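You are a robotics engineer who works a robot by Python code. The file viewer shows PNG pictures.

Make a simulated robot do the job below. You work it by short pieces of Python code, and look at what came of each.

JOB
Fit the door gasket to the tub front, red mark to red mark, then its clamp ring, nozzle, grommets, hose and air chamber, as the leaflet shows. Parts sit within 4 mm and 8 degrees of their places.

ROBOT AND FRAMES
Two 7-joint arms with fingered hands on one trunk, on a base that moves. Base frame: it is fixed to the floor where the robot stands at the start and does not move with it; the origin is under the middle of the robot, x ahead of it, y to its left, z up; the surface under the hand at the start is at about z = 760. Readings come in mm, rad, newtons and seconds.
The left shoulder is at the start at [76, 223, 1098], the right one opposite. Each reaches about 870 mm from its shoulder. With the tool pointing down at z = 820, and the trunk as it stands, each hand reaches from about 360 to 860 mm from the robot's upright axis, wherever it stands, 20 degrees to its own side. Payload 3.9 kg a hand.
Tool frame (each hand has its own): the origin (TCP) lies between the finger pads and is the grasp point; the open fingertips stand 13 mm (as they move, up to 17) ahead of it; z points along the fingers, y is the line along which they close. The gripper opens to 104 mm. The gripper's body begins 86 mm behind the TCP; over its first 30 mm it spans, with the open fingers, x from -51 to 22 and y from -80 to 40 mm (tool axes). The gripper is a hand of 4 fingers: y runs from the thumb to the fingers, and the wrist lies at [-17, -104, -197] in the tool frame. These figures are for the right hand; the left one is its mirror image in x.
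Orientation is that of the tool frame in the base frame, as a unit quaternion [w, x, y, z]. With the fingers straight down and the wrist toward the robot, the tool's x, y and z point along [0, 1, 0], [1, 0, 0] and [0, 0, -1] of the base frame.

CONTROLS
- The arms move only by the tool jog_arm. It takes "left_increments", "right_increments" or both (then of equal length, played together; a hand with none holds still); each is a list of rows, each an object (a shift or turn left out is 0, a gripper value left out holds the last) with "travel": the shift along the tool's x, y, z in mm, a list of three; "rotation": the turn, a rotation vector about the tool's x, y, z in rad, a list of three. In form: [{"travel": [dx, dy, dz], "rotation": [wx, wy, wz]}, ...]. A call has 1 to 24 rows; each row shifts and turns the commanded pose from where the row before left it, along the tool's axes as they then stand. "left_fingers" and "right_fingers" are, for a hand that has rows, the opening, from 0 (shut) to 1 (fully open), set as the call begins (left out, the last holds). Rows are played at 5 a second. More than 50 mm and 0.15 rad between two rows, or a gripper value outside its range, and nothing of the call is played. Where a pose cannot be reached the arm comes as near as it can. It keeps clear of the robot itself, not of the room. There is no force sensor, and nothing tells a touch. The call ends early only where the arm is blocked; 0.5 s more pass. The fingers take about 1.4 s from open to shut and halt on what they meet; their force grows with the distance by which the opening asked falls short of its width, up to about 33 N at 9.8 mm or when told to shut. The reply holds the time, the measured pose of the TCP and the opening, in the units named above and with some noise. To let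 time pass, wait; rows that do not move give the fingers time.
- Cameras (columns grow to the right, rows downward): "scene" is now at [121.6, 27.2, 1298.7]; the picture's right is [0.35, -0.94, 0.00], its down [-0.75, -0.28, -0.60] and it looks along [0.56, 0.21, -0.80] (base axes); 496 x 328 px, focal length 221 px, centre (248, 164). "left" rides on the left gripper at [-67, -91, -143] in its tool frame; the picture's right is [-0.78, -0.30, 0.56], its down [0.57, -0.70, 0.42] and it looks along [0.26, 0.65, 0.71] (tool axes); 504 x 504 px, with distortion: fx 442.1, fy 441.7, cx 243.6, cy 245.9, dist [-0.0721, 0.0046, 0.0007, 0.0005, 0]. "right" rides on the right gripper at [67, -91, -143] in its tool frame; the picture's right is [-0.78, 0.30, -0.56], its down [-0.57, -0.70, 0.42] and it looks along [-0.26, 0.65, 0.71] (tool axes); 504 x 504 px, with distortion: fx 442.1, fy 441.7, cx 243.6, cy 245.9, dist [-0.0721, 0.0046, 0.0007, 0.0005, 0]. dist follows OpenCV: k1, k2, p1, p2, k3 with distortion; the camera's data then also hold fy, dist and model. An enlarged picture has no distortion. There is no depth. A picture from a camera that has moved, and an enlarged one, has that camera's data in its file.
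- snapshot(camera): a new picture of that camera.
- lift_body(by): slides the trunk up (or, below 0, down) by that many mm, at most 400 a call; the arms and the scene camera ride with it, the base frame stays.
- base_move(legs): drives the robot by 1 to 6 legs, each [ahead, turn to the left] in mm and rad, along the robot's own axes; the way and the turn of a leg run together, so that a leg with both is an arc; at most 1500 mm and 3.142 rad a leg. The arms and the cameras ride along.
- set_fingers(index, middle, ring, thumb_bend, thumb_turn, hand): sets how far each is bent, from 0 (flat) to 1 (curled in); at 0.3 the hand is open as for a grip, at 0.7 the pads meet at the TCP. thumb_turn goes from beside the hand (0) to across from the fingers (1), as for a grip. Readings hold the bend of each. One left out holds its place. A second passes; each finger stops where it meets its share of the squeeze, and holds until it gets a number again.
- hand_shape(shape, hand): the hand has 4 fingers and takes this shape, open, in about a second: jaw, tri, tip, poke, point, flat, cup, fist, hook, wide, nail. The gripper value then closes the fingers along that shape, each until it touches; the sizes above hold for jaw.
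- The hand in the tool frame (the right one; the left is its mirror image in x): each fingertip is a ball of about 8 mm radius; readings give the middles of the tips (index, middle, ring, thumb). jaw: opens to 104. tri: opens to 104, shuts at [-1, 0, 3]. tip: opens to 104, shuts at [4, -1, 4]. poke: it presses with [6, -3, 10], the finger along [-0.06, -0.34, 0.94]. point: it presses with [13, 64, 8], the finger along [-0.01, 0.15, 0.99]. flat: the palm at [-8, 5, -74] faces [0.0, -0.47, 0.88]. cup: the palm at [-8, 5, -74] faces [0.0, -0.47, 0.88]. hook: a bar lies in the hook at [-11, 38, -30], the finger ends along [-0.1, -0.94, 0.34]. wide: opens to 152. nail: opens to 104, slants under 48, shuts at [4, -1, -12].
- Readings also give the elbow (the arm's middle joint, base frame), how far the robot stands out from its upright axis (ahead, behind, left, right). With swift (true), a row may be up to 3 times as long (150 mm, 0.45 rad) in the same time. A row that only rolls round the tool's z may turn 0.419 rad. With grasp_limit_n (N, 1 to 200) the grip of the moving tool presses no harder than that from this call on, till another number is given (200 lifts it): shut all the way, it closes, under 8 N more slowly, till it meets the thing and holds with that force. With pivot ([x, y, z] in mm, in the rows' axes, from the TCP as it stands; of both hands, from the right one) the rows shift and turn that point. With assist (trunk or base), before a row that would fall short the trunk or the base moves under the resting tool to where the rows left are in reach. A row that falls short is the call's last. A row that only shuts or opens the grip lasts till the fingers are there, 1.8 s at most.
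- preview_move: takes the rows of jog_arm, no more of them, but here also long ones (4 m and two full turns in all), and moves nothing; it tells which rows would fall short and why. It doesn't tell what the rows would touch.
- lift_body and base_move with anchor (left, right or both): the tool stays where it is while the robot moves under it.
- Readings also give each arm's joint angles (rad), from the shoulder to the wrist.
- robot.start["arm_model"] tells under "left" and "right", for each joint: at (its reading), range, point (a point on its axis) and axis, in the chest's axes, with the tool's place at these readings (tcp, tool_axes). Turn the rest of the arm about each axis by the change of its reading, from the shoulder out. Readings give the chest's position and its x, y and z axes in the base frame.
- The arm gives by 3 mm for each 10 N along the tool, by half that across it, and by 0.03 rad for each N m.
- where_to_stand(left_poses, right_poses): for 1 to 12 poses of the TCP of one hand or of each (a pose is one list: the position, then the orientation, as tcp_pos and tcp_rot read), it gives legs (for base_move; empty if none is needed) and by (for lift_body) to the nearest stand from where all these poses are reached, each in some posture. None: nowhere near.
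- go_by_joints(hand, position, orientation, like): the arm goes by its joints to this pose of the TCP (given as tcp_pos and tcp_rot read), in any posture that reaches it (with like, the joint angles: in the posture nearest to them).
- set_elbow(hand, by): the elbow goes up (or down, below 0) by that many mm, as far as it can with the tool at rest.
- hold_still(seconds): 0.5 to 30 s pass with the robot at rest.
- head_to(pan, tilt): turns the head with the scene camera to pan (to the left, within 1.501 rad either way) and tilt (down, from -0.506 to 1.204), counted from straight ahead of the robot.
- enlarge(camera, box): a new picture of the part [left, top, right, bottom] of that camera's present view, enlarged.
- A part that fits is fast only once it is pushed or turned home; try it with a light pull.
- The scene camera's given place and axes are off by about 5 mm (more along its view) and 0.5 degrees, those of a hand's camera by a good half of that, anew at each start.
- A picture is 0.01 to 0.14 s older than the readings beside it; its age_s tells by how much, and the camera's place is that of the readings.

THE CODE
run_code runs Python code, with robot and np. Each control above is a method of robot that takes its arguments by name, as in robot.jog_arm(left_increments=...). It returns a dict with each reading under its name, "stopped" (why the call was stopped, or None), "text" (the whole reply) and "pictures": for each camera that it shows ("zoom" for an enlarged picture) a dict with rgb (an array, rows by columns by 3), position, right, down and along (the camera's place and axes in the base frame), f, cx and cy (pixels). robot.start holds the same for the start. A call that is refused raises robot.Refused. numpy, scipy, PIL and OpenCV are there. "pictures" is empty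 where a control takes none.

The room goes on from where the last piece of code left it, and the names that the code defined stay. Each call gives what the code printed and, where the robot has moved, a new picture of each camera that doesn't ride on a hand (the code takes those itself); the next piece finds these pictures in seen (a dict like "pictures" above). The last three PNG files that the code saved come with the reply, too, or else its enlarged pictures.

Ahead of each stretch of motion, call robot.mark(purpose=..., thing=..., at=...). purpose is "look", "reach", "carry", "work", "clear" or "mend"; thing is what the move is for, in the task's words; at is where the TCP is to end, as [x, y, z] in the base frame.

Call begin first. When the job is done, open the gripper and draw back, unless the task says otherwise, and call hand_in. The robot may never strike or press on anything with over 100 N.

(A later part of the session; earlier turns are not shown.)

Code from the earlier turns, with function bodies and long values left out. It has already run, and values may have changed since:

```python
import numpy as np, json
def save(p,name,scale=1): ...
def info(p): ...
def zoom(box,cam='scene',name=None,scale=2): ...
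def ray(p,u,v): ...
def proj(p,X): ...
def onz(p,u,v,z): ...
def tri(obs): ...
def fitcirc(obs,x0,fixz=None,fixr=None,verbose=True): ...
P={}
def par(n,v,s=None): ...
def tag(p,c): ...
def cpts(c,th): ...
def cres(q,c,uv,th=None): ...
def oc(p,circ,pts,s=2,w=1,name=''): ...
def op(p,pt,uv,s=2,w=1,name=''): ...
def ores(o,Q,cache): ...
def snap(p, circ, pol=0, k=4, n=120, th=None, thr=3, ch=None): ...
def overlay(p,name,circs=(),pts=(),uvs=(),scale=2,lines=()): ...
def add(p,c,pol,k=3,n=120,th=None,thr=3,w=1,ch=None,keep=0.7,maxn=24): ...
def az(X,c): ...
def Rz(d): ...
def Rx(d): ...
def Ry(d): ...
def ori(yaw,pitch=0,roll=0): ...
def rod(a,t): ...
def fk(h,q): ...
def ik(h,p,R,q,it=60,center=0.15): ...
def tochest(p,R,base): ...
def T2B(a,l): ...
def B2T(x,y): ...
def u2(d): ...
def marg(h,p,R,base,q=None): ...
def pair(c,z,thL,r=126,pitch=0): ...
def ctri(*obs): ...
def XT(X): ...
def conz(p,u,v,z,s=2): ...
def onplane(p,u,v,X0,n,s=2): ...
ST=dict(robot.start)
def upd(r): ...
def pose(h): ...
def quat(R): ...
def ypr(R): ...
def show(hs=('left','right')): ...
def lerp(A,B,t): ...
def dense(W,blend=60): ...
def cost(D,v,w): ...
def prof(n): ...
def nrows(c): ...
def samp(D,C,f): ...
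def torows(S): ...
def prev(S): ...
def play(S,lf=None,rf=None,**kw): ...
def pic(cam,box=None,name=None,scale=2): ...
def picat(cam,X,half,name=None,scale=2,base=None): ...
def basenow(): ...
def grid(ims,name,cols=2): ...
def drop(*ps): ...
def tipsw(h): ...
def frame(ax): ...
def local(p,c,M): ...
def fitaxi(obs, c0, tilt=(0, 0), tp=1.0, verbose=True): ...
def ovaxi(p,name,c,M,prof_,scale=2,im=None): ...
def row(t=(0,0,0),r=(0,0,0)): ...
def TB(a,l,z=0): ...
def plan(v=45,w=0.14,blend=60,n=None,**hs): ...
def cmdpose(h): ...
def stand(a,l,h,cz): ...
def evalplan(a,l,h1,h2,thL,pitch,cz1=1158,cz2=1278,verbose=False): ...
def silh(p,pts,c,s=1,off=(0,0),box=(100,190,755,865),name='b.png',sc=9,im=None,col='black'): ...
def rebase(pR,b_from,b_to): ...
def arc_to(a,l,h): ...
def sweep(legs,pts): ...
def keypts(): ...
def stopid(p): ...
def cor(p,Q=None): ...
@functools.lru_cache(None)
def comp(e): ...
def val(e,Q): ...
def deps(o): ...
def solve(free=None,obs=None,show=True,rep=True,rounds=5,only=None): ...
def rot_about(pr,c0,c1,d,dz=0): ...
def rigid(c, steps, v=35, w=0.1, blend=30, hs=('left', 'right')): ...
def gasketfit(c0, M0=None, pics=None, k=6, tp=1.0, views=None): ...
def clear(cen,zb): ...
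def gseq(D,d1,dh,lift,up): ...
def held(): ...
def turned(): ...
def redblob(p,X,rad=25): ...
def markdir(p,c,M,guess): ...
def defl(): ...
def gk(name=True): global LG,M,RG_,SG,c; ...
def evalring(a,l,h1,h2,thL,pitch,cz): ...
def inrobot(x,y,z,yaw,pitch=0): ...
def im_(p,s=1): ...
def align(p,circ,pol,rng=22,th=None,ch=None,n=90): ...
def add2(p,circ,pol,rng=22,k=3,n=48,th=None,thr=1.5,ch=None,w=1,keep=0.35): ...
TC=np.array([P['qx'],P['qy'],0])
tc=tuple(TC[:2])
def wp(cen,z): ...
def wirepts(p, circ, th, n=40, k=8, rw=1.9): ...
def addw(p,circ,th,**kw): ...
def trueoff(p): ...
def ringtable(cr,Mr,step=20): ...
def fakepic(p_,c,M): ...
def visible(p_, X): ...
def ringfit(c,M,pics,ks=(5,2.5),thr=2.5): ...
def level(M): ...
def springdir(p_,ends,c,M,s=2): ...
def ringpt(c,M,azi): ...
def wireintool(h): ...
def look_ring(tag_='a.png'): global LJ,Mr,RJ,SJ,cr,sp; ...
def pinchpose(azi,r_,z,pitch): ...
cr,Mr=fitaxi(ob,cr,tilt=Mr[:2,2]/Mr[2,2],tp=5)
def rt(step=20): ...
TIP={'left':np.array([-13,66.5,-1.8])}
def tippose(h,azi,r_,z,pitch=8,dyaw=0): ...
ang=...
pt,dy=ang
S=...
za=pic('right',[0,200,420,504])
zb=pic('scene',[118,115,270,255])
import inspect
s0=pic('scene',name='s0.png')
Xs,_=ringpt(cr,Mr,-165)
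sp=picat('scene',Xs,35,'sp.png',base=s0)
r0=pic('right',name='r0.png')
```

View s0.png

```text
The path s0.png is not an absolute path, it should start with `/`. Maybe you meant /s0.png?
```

```python
print(springdir(sp,[(140,325),(822,340)],cr,Mr))
for u,v in [(140,325),(822,340),(548,385),(507,645)]:
    X=conz(sp,u,v,886); print(X,az(X,tc))
X=conz(sp,507,645,881); print(X,az(X,tc))
import os; print(os.getcwd())
ovaxi(s0,'o1.png',cr,Mr,[(0,P['wr'])],scale=3)
ovaxi(r0,'o2.png',cr,Mr,[(0,P['wr'])],scale=2)
print(P['wr'])
```

```text
(array([181.7, 205.7]), -166.27642418964024)
[348.35 313.72 886.  ] (-177.09397784764053, 181.9726246833382)
[366.63 242.9  886.  ] (-153.90751318330152, 182.0087755609487)
[354.32 268.88 886.  ] (-162.9029348351215, 183.90194119553786)
[328.6  260.98 886.  ] (-162.9061388735835, 210.80648666008224)
[329.61 262.85 881.  ] (-163.31197144819873, 209.2979107485119)
/workdir/runs/start0
168.52234886583386
at 117 s; pictures: o1.png, o2.png
```

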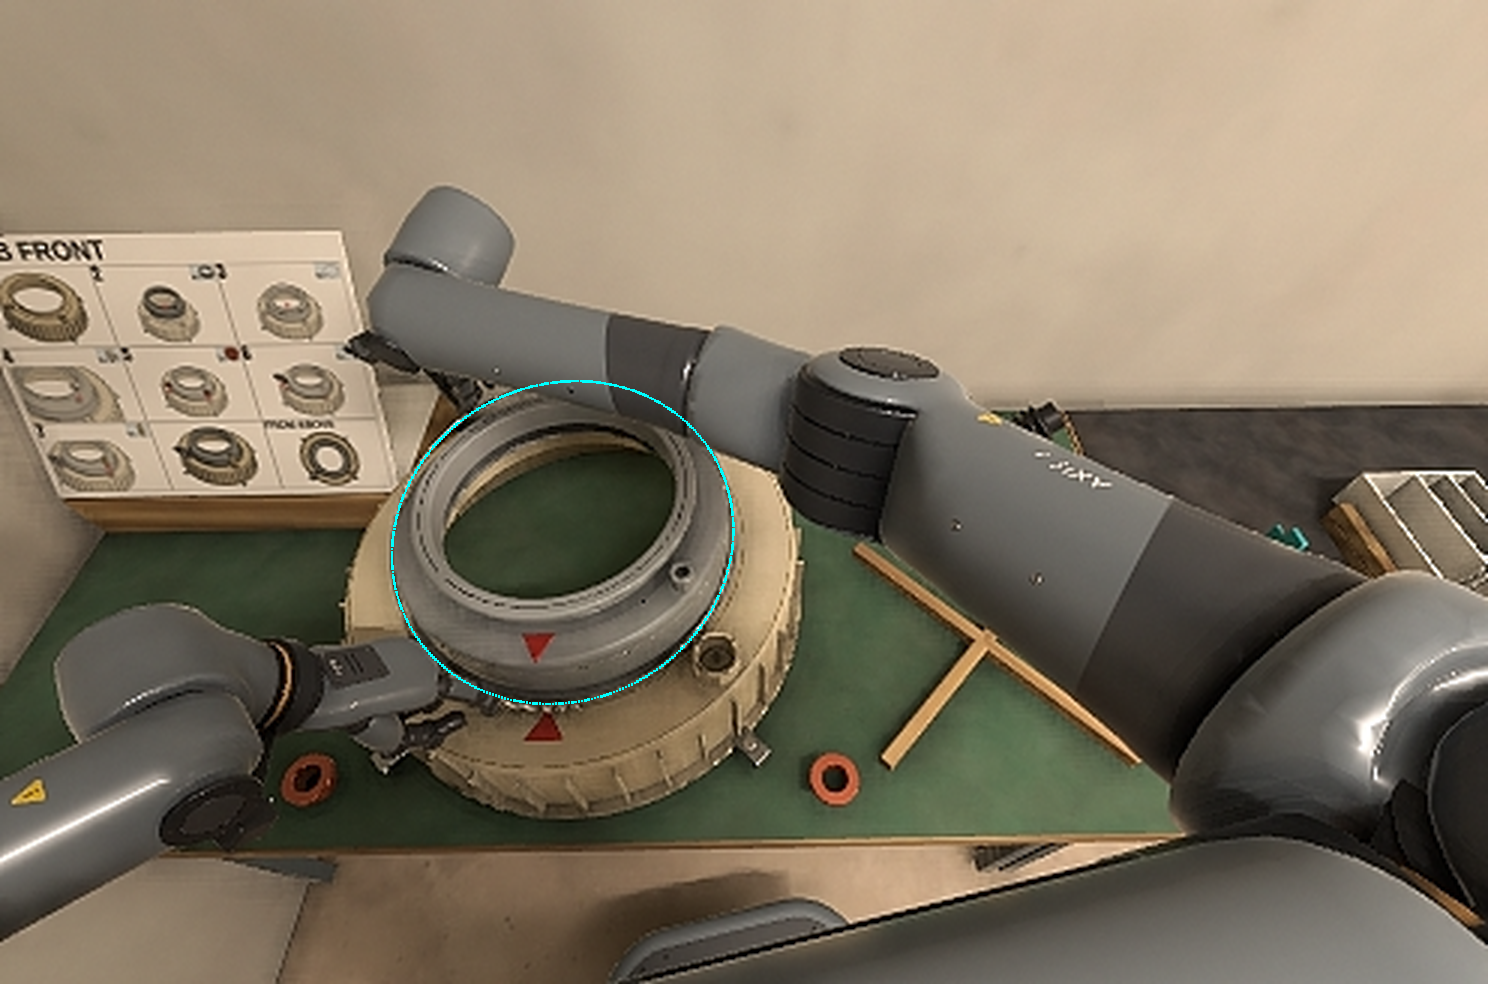

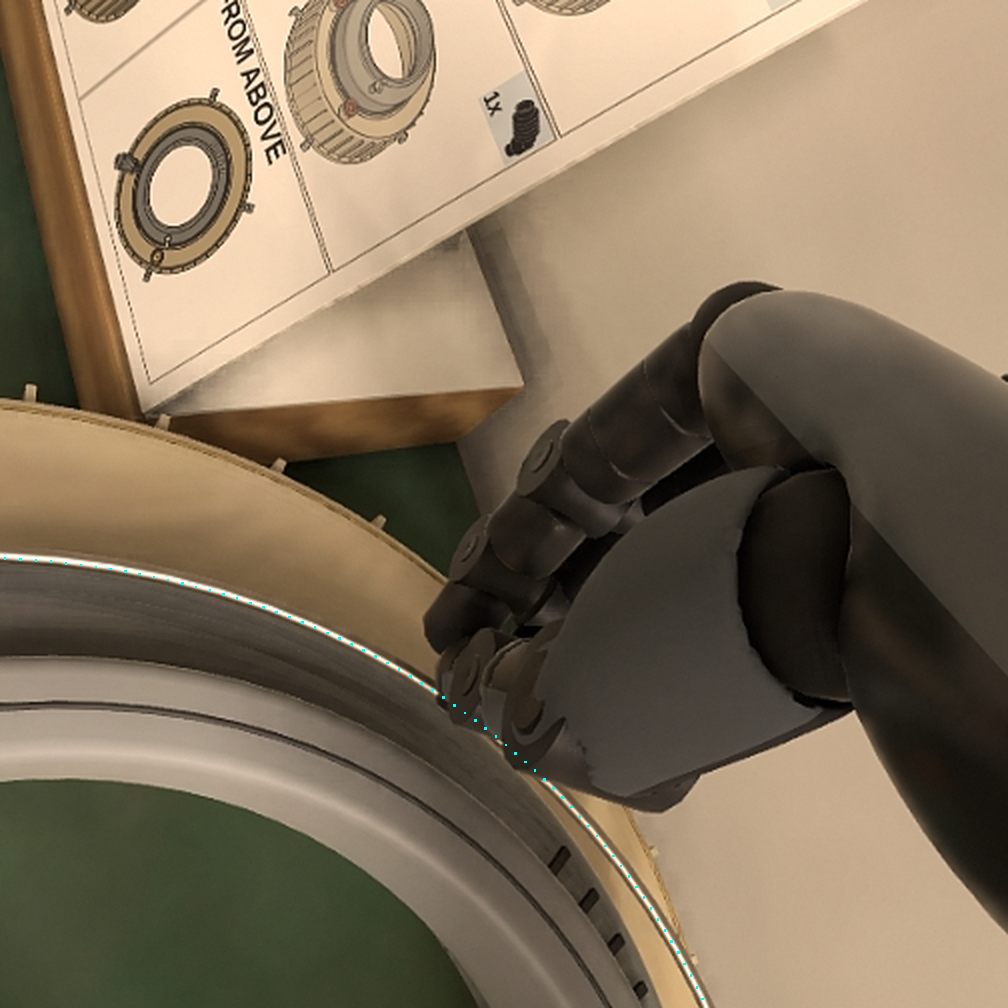

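```python
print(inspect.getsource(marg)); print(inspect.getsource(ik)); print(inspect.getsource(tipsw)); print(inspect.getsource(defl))
print(TIP)
p,R=pose('left'); print('left tips in tool',(tipsw('left')-p)@R)
print([j['range'] for j in robot.start['arm_model']['left']['joints']] if 'joints' in robot.start['arm_model']['left'] else robot.start['arm_model']['left'].keys())
for a in [(184.5,188,890.5,12,-35),(184.5,188,890.5,15,-35),(195,208,920,20,-35),(195,208,920,30,-35),(200,208,925,30,-30),(200,185,925,30,-30),(195,208,920,30,-20)]:
    p,R=tippose('left',*a); print(a,marg('left',p,R,basenow()))
def tipose2(h,azi,r_,z,pitch,yaw):
    R_=ori(yaw,pitch); return TC+r_*u2(azi)+[0,0,z]-R_@TIP[h],R_
for a in [(27,146,1000,20,27),(27,146,958,20,27),(27,168,950,20,27),(27,168,950,20,45),(27,168,950,15,60)]:
    p,R=tipose2('right',*a); print(a,p,marg('right',p,R,basenow()))
print(ringpt(cr,Mr,27))
```

```text
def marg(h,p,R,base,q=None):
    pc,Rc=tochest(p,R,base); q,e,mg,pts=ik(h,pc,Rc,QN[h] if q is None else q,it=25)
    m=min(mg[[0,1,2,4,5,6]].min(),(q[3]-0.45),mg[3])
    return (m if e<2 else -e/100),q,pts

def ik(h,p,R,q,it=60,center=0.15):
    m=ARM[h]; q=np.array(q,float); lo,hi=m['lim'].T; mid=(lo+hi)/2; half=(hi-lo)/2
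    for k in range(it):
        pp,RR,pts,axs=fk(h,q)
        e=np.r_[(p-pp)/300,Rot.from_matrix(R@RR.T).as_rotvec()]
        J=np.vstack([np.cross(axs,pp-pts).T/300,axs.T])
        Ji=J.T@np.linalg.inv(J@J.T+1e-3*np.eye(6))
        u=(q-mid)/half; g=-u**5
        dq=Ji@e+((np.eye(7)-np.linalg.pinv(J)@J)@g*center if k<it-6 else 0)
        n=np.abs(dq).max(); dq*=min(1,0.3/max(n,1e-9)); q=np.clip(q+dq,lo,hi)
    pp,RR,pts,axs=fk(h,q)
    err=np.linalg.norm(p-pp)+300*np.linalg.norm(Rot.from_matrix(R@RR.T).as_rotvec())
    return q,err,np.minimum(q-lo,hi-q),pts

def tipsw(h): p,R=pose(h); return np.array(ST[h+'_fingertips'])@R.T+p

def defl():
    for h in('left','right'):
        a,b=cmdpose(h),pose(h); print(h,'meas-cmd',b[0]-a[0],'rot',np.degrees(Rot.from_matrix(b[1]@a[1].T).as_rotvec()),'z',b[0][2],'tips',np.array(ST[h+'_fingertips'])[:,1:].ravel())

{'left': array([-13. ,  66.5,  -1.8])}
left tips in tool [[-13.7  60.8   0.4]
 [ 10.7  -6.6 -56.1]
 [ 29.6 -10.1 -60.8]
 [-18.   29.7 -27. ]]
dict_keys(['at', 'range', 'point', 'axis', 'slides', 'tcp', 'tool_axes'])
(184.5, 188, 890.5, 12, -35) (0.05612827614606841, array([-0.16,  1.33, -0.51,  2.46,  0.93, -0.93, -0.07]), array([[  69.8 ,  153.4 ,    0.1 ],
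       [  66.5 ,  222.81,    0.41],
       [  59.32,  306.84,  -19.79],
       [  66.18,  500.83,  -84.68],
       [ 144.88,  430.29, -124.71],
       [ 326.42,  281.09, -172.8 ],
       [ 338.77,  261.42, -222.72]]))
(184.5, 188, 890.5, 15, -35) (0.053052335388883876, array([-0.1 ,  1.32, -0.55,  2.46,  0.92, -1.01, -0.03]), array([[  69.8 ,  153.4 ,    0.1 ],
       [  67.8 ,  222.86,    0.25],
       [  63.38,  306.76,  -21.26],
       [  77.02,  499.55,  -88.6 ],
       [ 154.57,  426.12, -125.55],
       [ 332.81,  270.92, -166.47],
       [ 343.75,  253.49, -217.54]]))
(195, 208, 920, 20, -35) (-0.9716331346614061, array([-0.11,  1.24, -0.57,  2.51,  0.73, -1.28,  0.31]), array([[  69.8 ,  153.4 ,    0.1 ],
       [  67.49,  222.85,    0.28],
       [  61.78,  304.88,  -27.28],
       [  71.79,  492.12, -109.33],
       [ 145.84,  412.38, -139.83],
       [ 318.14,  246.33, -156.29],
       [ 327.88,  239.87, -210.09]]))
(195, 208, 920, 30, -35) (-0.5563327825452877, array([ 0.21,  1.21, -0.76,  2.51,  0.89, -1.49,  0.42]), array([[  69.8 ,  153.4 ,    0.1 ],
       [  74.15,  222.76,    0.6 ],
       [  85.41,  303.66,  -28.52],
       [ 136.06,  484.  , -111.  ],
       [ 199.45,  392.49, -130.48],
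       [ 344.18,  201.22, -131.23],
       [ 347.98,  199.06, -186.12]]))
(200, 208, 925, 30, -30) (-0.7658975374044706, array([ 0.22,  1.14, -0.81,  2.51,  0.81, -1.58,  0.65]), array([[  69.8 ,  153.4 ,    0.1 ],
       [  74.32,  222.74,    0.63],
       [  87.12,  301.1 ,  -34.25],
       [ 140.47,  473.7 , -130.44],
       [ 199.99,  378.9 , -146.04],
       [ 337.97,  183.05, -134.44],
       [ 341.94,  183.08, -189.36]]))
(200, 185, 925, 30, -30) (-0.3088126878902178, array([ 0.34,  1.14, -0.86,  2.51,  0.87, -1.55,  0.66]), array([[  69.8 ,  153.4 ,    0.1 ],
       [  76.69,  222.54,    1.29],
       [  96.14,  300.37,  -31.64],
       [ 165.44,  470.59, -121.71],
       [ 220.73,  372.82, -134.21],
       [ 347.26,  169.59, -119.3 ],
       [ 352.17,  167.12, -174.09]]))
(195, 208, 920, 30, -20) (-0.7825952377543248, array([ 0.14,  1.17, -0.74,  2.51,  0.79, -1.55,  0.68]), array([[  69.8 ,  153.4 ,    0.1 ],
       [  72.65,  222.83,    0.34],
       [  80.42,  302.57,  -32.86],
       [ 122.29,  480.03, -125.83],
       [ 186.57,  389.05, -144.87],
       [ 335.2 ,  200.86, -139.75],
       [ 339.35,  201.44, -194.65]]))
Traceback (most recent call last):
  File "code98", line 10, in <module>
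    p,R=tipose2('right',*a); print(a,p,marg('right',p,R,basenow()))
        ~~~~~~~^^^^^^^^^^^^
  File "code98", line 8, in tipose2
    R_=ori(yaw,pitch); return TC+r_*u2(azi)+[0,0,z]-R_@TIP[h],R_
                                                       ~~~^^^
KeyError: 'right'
at 117 s; pictures: none, as the robot has not moved
```

```python
TIP['right']=np.array([13,66.5,-1.8])
pl,Rl=tippose('left',185.3,187.5,890.5,12,-37)
print(marg('left',pl,Rl,basenow())[0])
pr_,Rr_=tipose2('right',27,146,1001,25,33)
print(pr_,marg('right',pr_,Rr_,basenow())[:2])
for a in [(27,146,958,25,33),(27,166,952,25,33)]:
    p,R=tipose2('right',*a); print(a,p,marg('right',p,R,basenow())[:2])
p0,R0=cmdpose('right')
S=plan(left=[(pl,Rl)],right=[(p0+[0,-2,20],R0),(pr_,Rr_)],v=35,w=0.12,blend=25)
r=prev(S)
```

```text
0.0590410056705708
[ 616.07  345.09 1027.47] (0.5072800004228517, array([ 1.3 ,  0.26, -1.07,  1.12,  1.07, -1.5 ,  0.95]))
(27, 146, 958, 25, 33) [616.07 345.09 984.47] (0.5651907701458931, array([ 1.23,  0.21, -1.08,  1.06,  1.  , -1.44,  0.92]))
(27, 166, 952, 25, 33) [633.89 354.17 978.47] (0.43066520635826816, array([ 1.27,  0.14, -1.07,  0.88,  1.02, -1.39,  0.84]))
8 rows: every row is in reach
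left fingertips at the last pose, as now bent (base frame): [[338.0, 309.0, 890.0], [304.0, 358.0, 959.0], [312.0, 375.0, 964.0], [315.0, 317.0, 923.0]]
right fingertips at the last pose, as now bent (base frame): [[616.0, 353.0, 1022.0], [625.0, 337.0, 1022.0], [635.0, 321.0, 1027.0], [613.0, 343.0, 1028.0]]
at 117 s; pictures: scene
```

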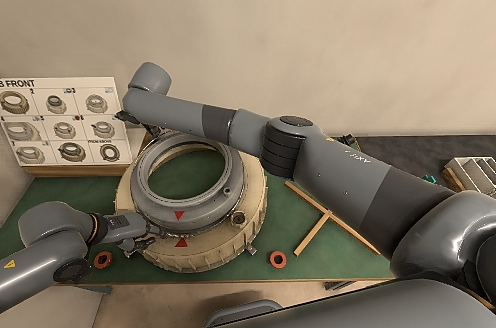

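```python
robot.mark(purpose='mend',thing='clamp ring: spring to the red mark, finger over its high side',at=[float(x) for x in pr_])
play(S)
upd(robot.hand_shape(shape='point',hand='right'))
show(); defl()
for h in('left','right'):
    X=tipsw(h); print(h,np.array(ST[h+'_fingertips']),[ (np.round(az(x,tc),1),round(x[2],1)) for x in X])
s0=pic('scene'); sp=picat('scene',Xs,35,'sp.png',base=s0)
r0=pic('right'); ovaxi(r0,'o2.png',cr,Mr,[(0,P['wr'])],scale=2)
```

```text
left at [293.6 351.7 902.9] miss [-0.96  0.63  0.33] rot miss deg [0.14 0.19 0.34] w 0.0 q [-0.065, 1.431, -0.616, 2.464, 0.941, -0.852, -0.019]
right at [ 617.2  346.  1027.5] miss [1.13 0.91 0.03] rot miss deg [-0.15 -0.09  0.02] w 0.1 q [1.229, 0.194, -0.935, 1.098, 0.923, -1.571, 0.894]
left [293.9 351.5 903.1] ypr [-31.35  12.23   0.02] w 0.0 q [-0.063, 1.429, -0.616, 2.464, 0.941, -0.852, -0.021] elbow [-68.9, 487.1, 1231.9]
right [ 617.5  345.8 1027.6] ypr [32.97 24.78 -0.33] w 0.2 q [1.229, 0.194, -0.935, 1.098, 0.922, -1.571, 0.892] elbow [499.1, -6.3, 1212.0]
base [86.8, -3.4, 0.477] chest [88.3, -2.3, 1288.0] t 120.7
left meas-cmd [-0.49  0.5   0.65] rot [0.13 0.19 0.34] z 903.1 tips [ 62.5   0.   -6.6 -56.1 -10.1 -60.8  29.7 -27. ]
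right meas-cmd [2.02 1.02 0.54] rot [-0.12 -0.34  0.11] z 1027.6 tips [ 62.2   0.6  -7.1 -54.3 -10.9 -54.6  31.7 -27. ]
left [[-13.   62.5   0. ]
 [ 10.7  -6.6 -56.1]
 [ 29.6 -10.1 -60.8]
 [-18.   29.7 -27. ]] [(array([-175.7,  191.3]), 889.9), (array([171.2, 228.7]), 959.3), (array([166.5, 224.4]), 964.7), (array([-178.7,  215.9]), 923.2)]
right [[ 12.5  62.2   0.6]
 [-11.5  -7.1 -54.3]
 [-30.  -10.9 -54.6]
 [ 21.   31.7 -27. ]] [(array([ 26.6, 142.8]), 1000.9), (array([ 11.8, 109.5]), 1079.9), (array([  2.5, 114.6]), 1081.9), (array([ 29.7, 126. ]), 1038.7)]
at 121 s; pictures: scene, sp.png, o2.png
```

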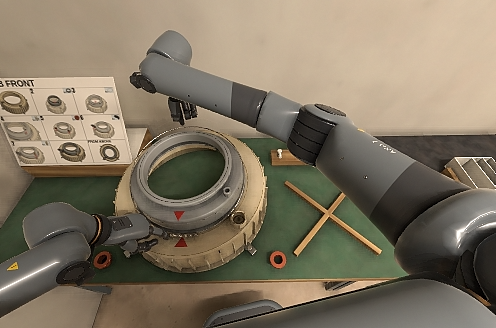

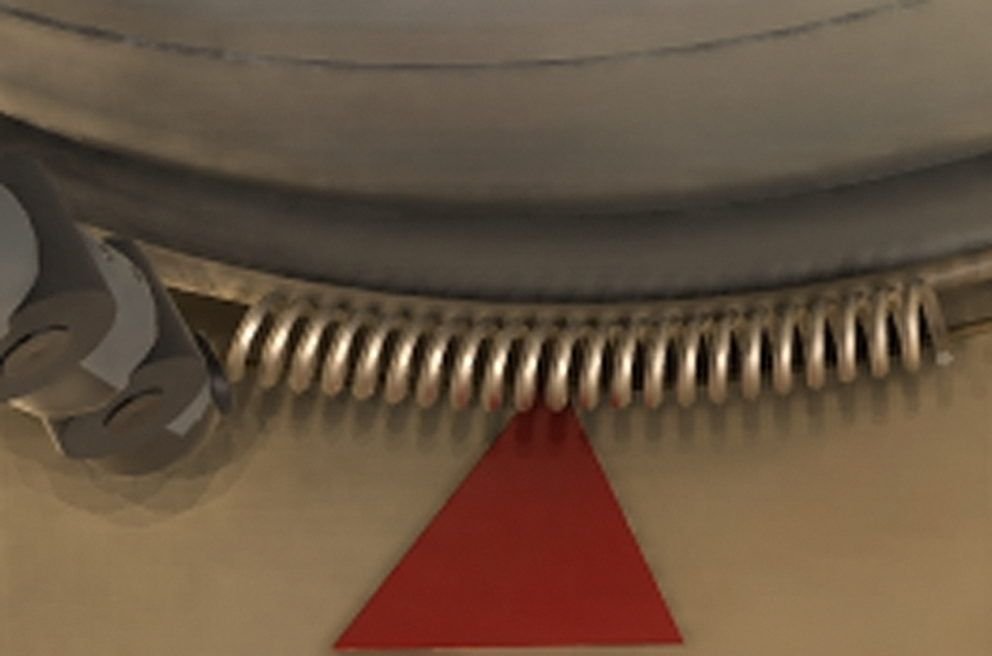

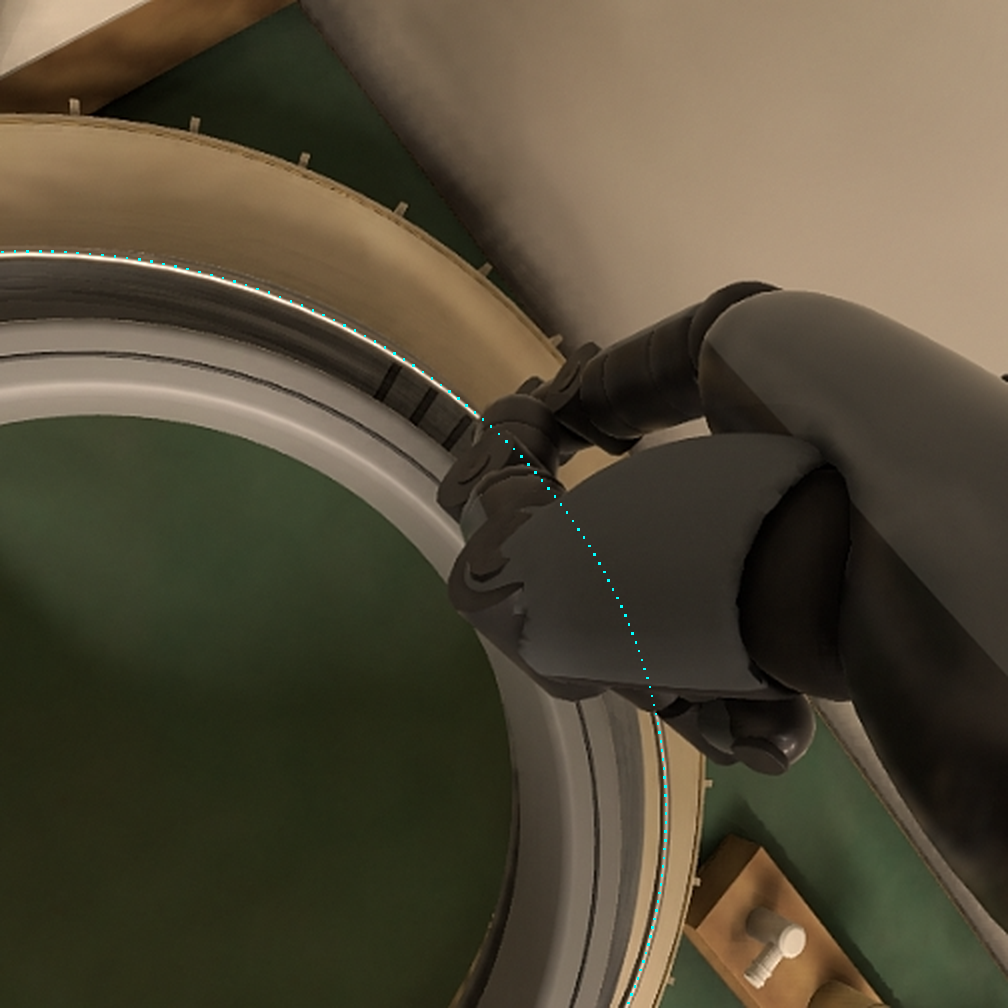

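```python
print(springdir(sp,[(243,328),(930,322)],cr,Mr))
TIP['right']=np.array([12.5,62.2,0.6]); TIP['left']=np.array([-13,62.5,0.0])
off=np.array([1.2,0.7,0.3])
WL=[tippose('left',183,207,900,12,-35),tippose('left',160,215,945,10,-20),tippose('left',122,198,965,5,0)]
WR=[tipose2('right',27,145.5,992,25,33),tipose2('right',27,147,962,25,33)]
WR=[(p-off,R) for p,R in WR]
print([round(marg('left',p,R,basenow())[0],2) for p,R in WL])
S=plan(left=WL,right=WR,v=40,w=0.12,blend=25,n=14)
robot.mark(purpose='mend',thing='clamp ring: press its high side down level',at=[float(x) for x in WR[-1][0]])
play(S)
def tipinfo():
    for h in('left','right'):
        X=tipsw(h); print(h,'index',np.array(ST[h+'_fingertips'])[0],'az,r',np.round(az(X[0],tc),1),'z',round(X[0][2],1),'meas-cmd',pose(h)[0]-cmdpose(h)[0])
tipinfo()
s0=pic('scene'); g0=picat('scene',TC+[0,0,930],190,'g0.png',base=s0)
r0=pic('right',name='r0.png'); l0=pic('left',name='l0.png')
```

```text
(array([185.2, 209.6]), -162.59060310084783)
[0.01, 0.2, 0.63]
left at [403.6 550.2 971.7] miss [ 0.4  -0.35  1.25] rot miss deg [-0.13  0.07  0.31] w 0.0 q [0.511, 1.208, -0.506, 1.613, 1.799, -1.354, -1.178]
right at [620.1 347.8 988.7] miss [ 0.49 -0.14  0.17] rot miss deg [-0.13 -0.35  0.11] w 0.2 q [1.199, 0.154, -0.97, 1.012, 0.895, -1.487, 0.867]
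left index [-13.   62.5   0. ] az,r [121.9 197.4] z 966.4 meas-cmd [0.39 0.03 1.12]
right index [12.5 62.2  0.6] az,r [ 26.8 146.1] z 962.0 meas-cmd [ 0.21 -0.2   0.01]
at 124 s; pictures: scene, g0.png, r0.png, l0.png
```

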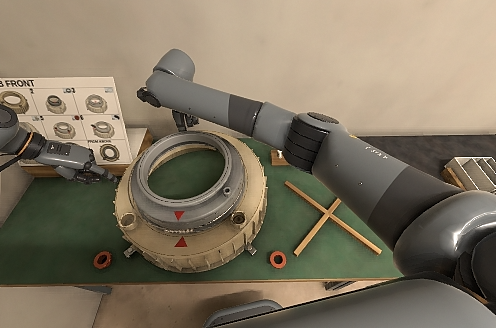

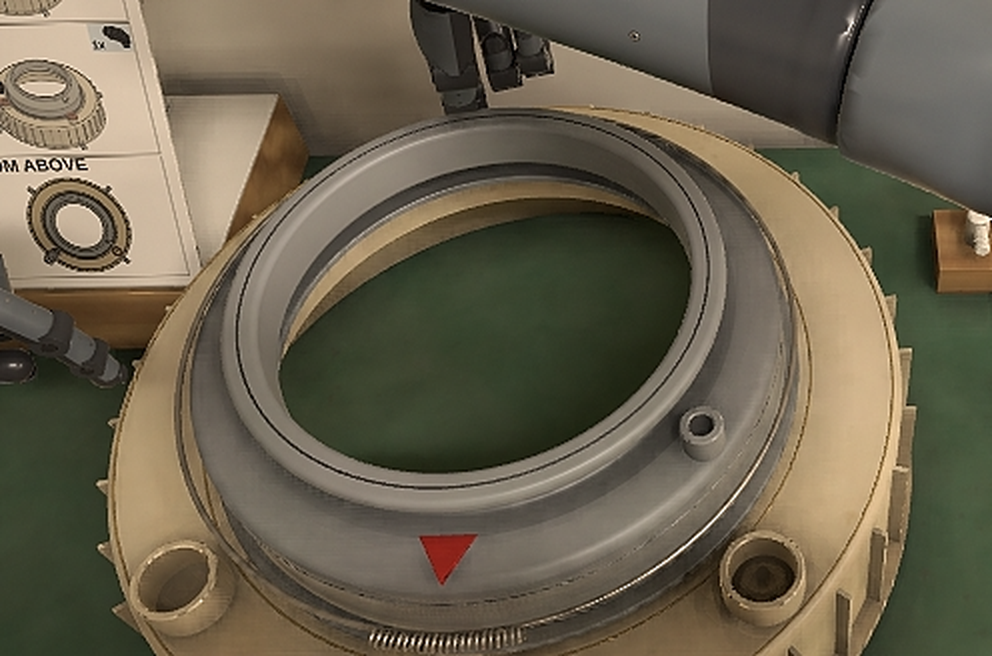

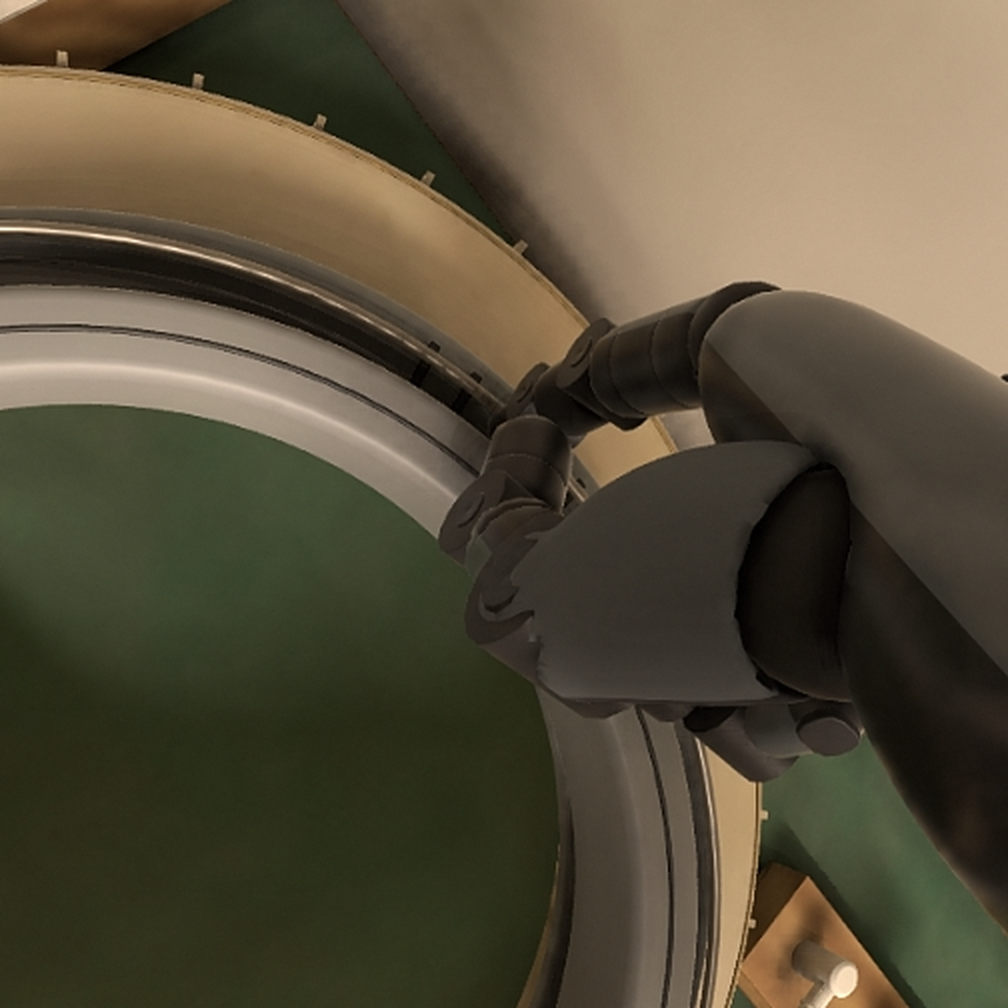

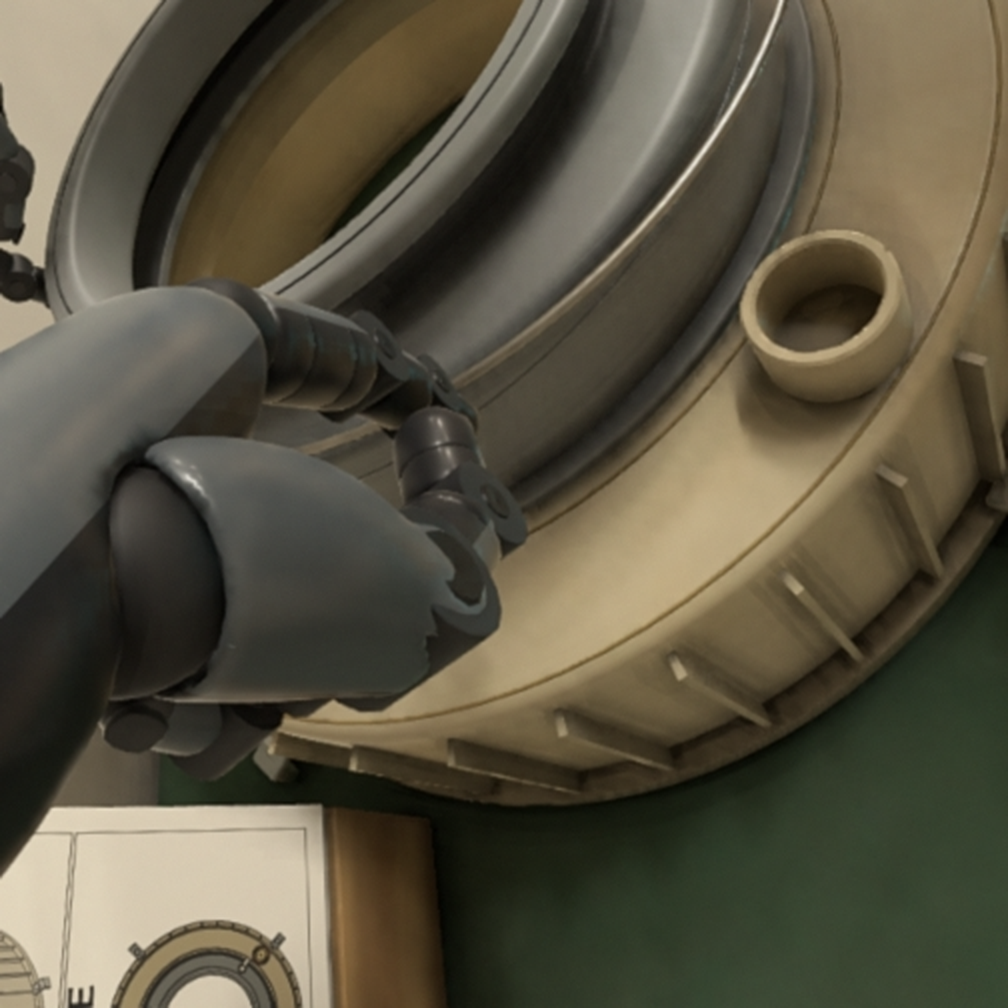

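```python
def ridge(p,pts,s=2,rng=4,bright=True):
    from scipy.ndimage import map_coordinates, gaussian_filter
    g=gaussian_filter(p['rgb'].astype(float).mean(2),0.6); pts=np.array(pts,float); out=[]
    for i,q in enumerate(pts):
        t=pts[min(i+1,len(pts)-1)]-pts[max(i-1,0)]; t/=np.linalg.norm(t); n=np.array([-t[1],t[0]])
        d=np.arange(-rng,rng+.01,.25); v=0
        for k in(-3,0,3):
            X=(q+k*t+d[:,None]*n)/s-0.5; v=v+map_coordinates(g,[X[:,1],X[:,0]],order=1,mode='nearest')
        out.append(q+d[np.argmax(v if bright else -v)]*n)
    return np.array(out)
a1=ridge(g0,[(178,400),(186,460),(212,520),(260,578)],bright=False); a2=ridge(g0,[(600,606),(650,581),(700,545),(750,487)])
a3=ridge(r0,[(5,229),(50,229),(150,240),(250,270),(330,308),(400,352)]); a4=ridge(r0,[(706,780),(712,880),(706,950)]); a5=ridge(l0,[(778,15),(740,95),(690,168),(645,222)])
wr=P['wr']
c2,M2=fitaxi([(g0,0,wr,a1,2),(g0,0,wr,a2,2),(r0,0,wr,a3,2),(r0,0,wr,a4,2),(l0,0,wr,a5,2)],[515,315,940],(-.07,-.04))
print(az(c2,tc))
for t in(27,60,107,-57,-153): X,_=ringpt(c2,M2,t); print(t,az(X,tc)[1],X[2])
ovaxi(g0,'o1.png',c2,M2,[(0,wr)]); ovaxi(r0,'o2.png',c2,M2,[(0,wr)]); ovaxi(l0,'o3.png',c2,M2,[(0,wr)])
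```

```text
centre [516.99 313.51 943.59] tilt deg x,y [-2.34 -2.97] rms 0.87
(-144.2359101580649, 16.149183162048764)
27 152.2393731674036 953.7279156575031
60 153.30786921163462 954.622581801813
107 162.48923301248288 950.7252943775371
-57 168.50918447375616 941.0270532609884
-153 184.16571368478807 933.5846970608881
at 124 s; pictures: o1.png, o2.png, o3.png
```

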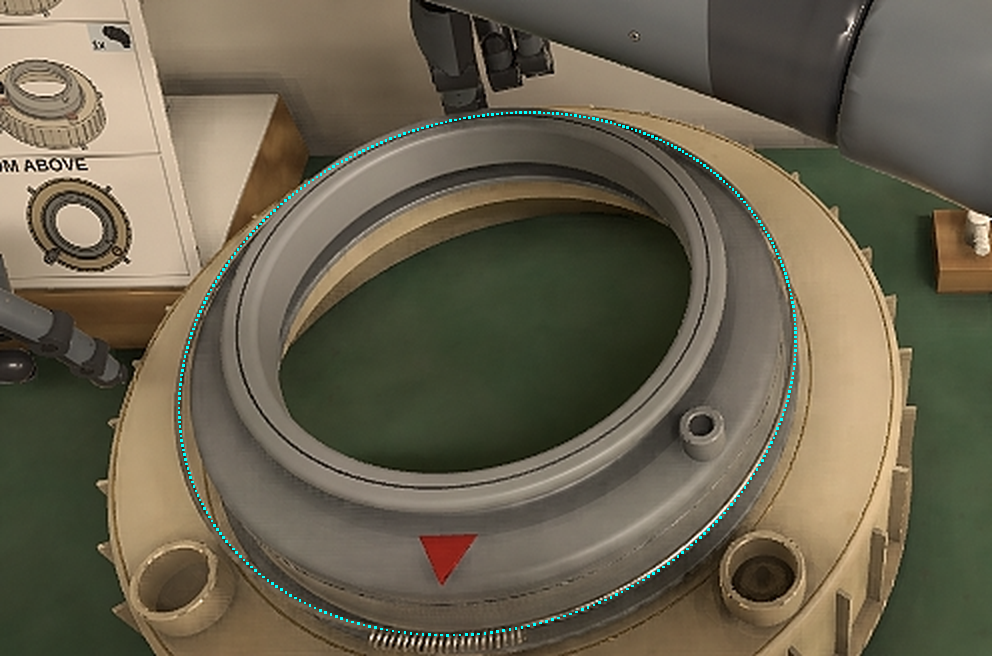

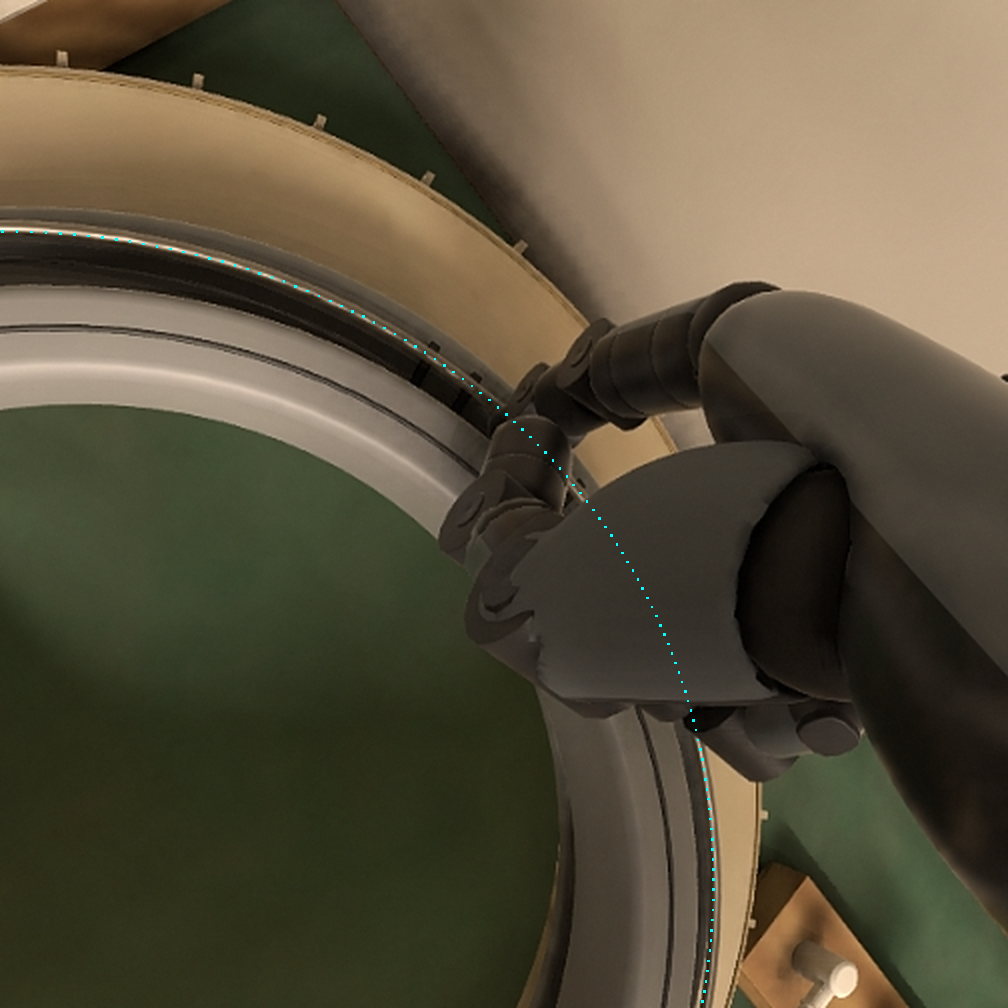

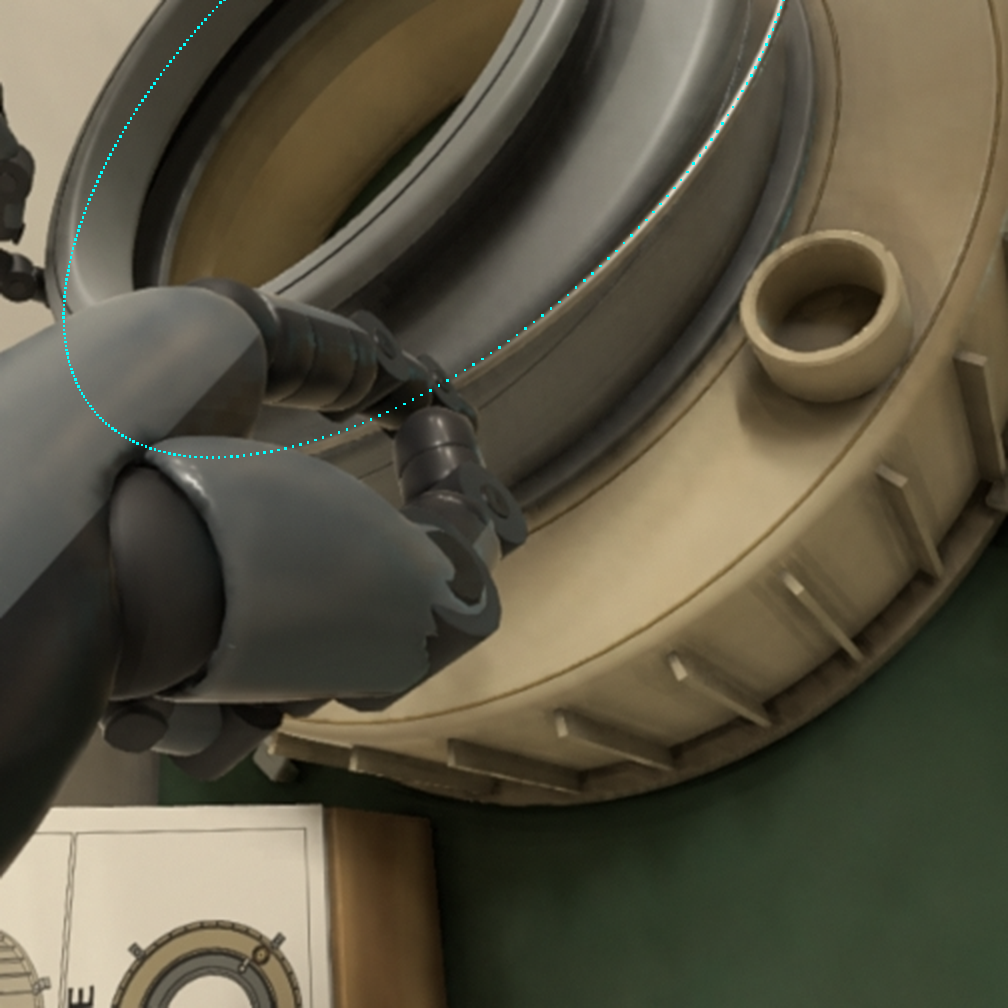

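```python
off=np.array([0.4,-0.1,0.1])
def rtip(azi,r_,z,n=3,pitch=25,yaw=33,via=()):
    W=[tipose2('right',a,b,c,pitch,yaw) for a,b,c in list(via)+[(azi,r_,z)]]; W=[(p-off,R) for p,R in W]
    S=plan(right=W,n=n,blend=3); return play(S)
robot.mark(purpose='mend',thing='clamp ring: slide it to the centre of the gasket',at=[float(x) for x in tipose2('right',29,163,952,25,33)[0]])
rtip(27.3,147.5,956,n=3)
tipinfo()
g1=picat('scene',TC+[0,0,930],190,'g0.png')
r1=pic('right'); ovaxi(r1,'o2.png',c2,M2,[(0,wr)])
```

```text
right at [619.1 349.9 982.8] miss [-1.4   0.25  0.07] rot miss deg [-0.13 -0.35  0.11] w 0.2 q [1.197, 0.143, -0.976, 0.99, 0.895, -1.473, 0.86]
left index [-13.   62.5   0. ] az,r [122.1 198.1] z 966.0 meas-cmd [-0.11  0.33  0.92]
right index [12.6 62.8 -0.2] az,r [ 27.8 147. ] z 956.6 meas-cmd [-1.52  0.12  0.37]
at 125 s; pictures: scene, g0.png, o2.png
```

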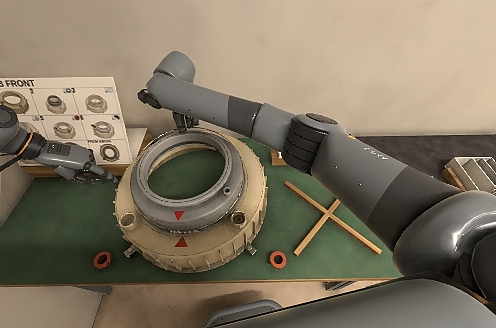

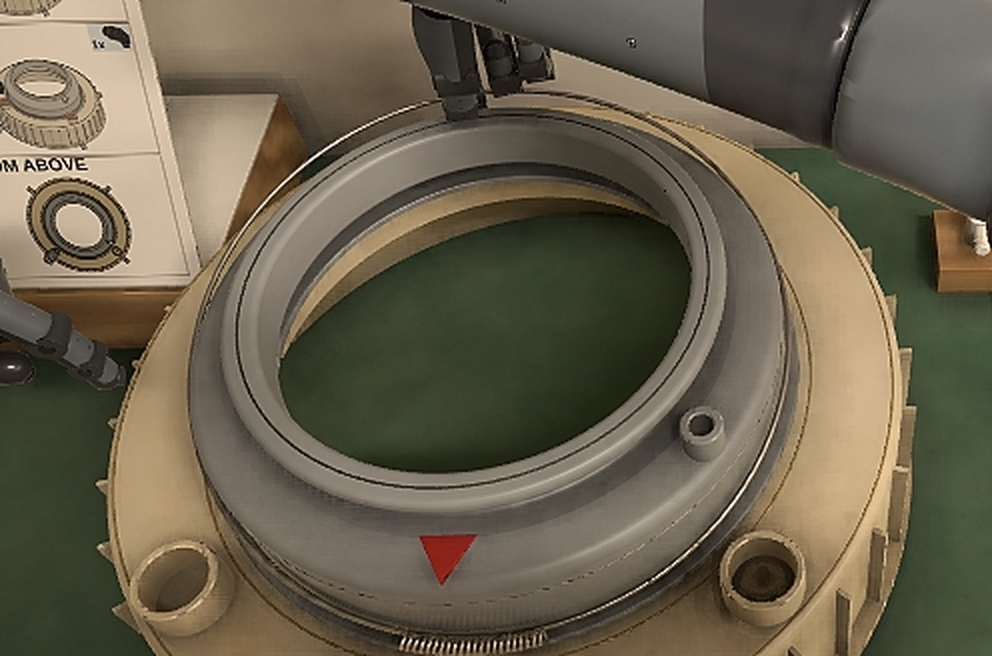

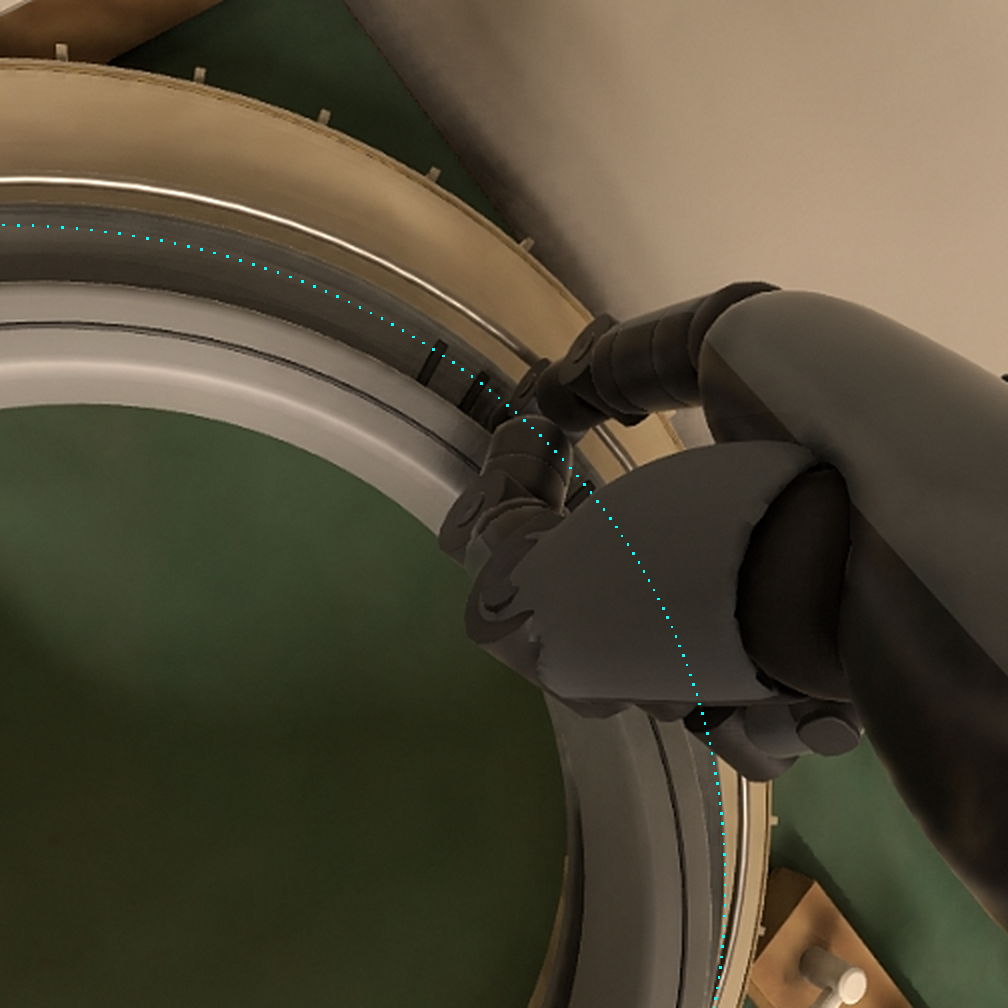

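```python
l1=pic('left',name='l0.png')
a1=ridge(g1,[(262,207),(300,168),(350,136),(400,112)]); a2=ridge(g1,[(620,602),(680,564),(730,516),(760,470)]); a2b=ridge(g1,[(600,104),(650,119),(700,148)],bright=False)
a3=ridge(r1,[(5,179),(80,181),(180,196),(280,224),(380,268),(480,329)]); a4=ridge(r1,[(741,790),(745,850),(741,920),(733,980)])
c3,M3=fitaxi([(g1,0,wr,a1,2),(g1,0,wr,a2,2),(g1,0,wr,a2b,2),(r1,0,wr,a3,2),(r1,0,wr,a4,2)],[525,320,935],(-.2,-.1))
print(az(c3,tc))
for t in(27,60,107,-57,-153): X,_=ringpt(c3,M3,t); print(t,az(X,tc)[1],X[2])
ovaxi(g1,'o1.png',c3,M3,[(0,wr)]); ovaxi(r1,'o2.png',c3,M3,[(0,wr)]); ovaxi(l1,'o3.png',c3,M3,[(0,wr)])
```

```text
centre [525.72 320.51 929.19] tilt deg x,y [-10.86  -7.23] rms 0.81
(-150.91558433360095, 5.007056768346145)
27 159.28606761562733 966.719005421009
60 160.7025709454935 963.3824516713116
107 166.97052566674319 941.2329854548902
-57 168.1003867332648 930.0413667388208
-153 169.29497137164591 891.6620369974416
at 125 s; pictures: o1.png, o2.png, o3.png
```

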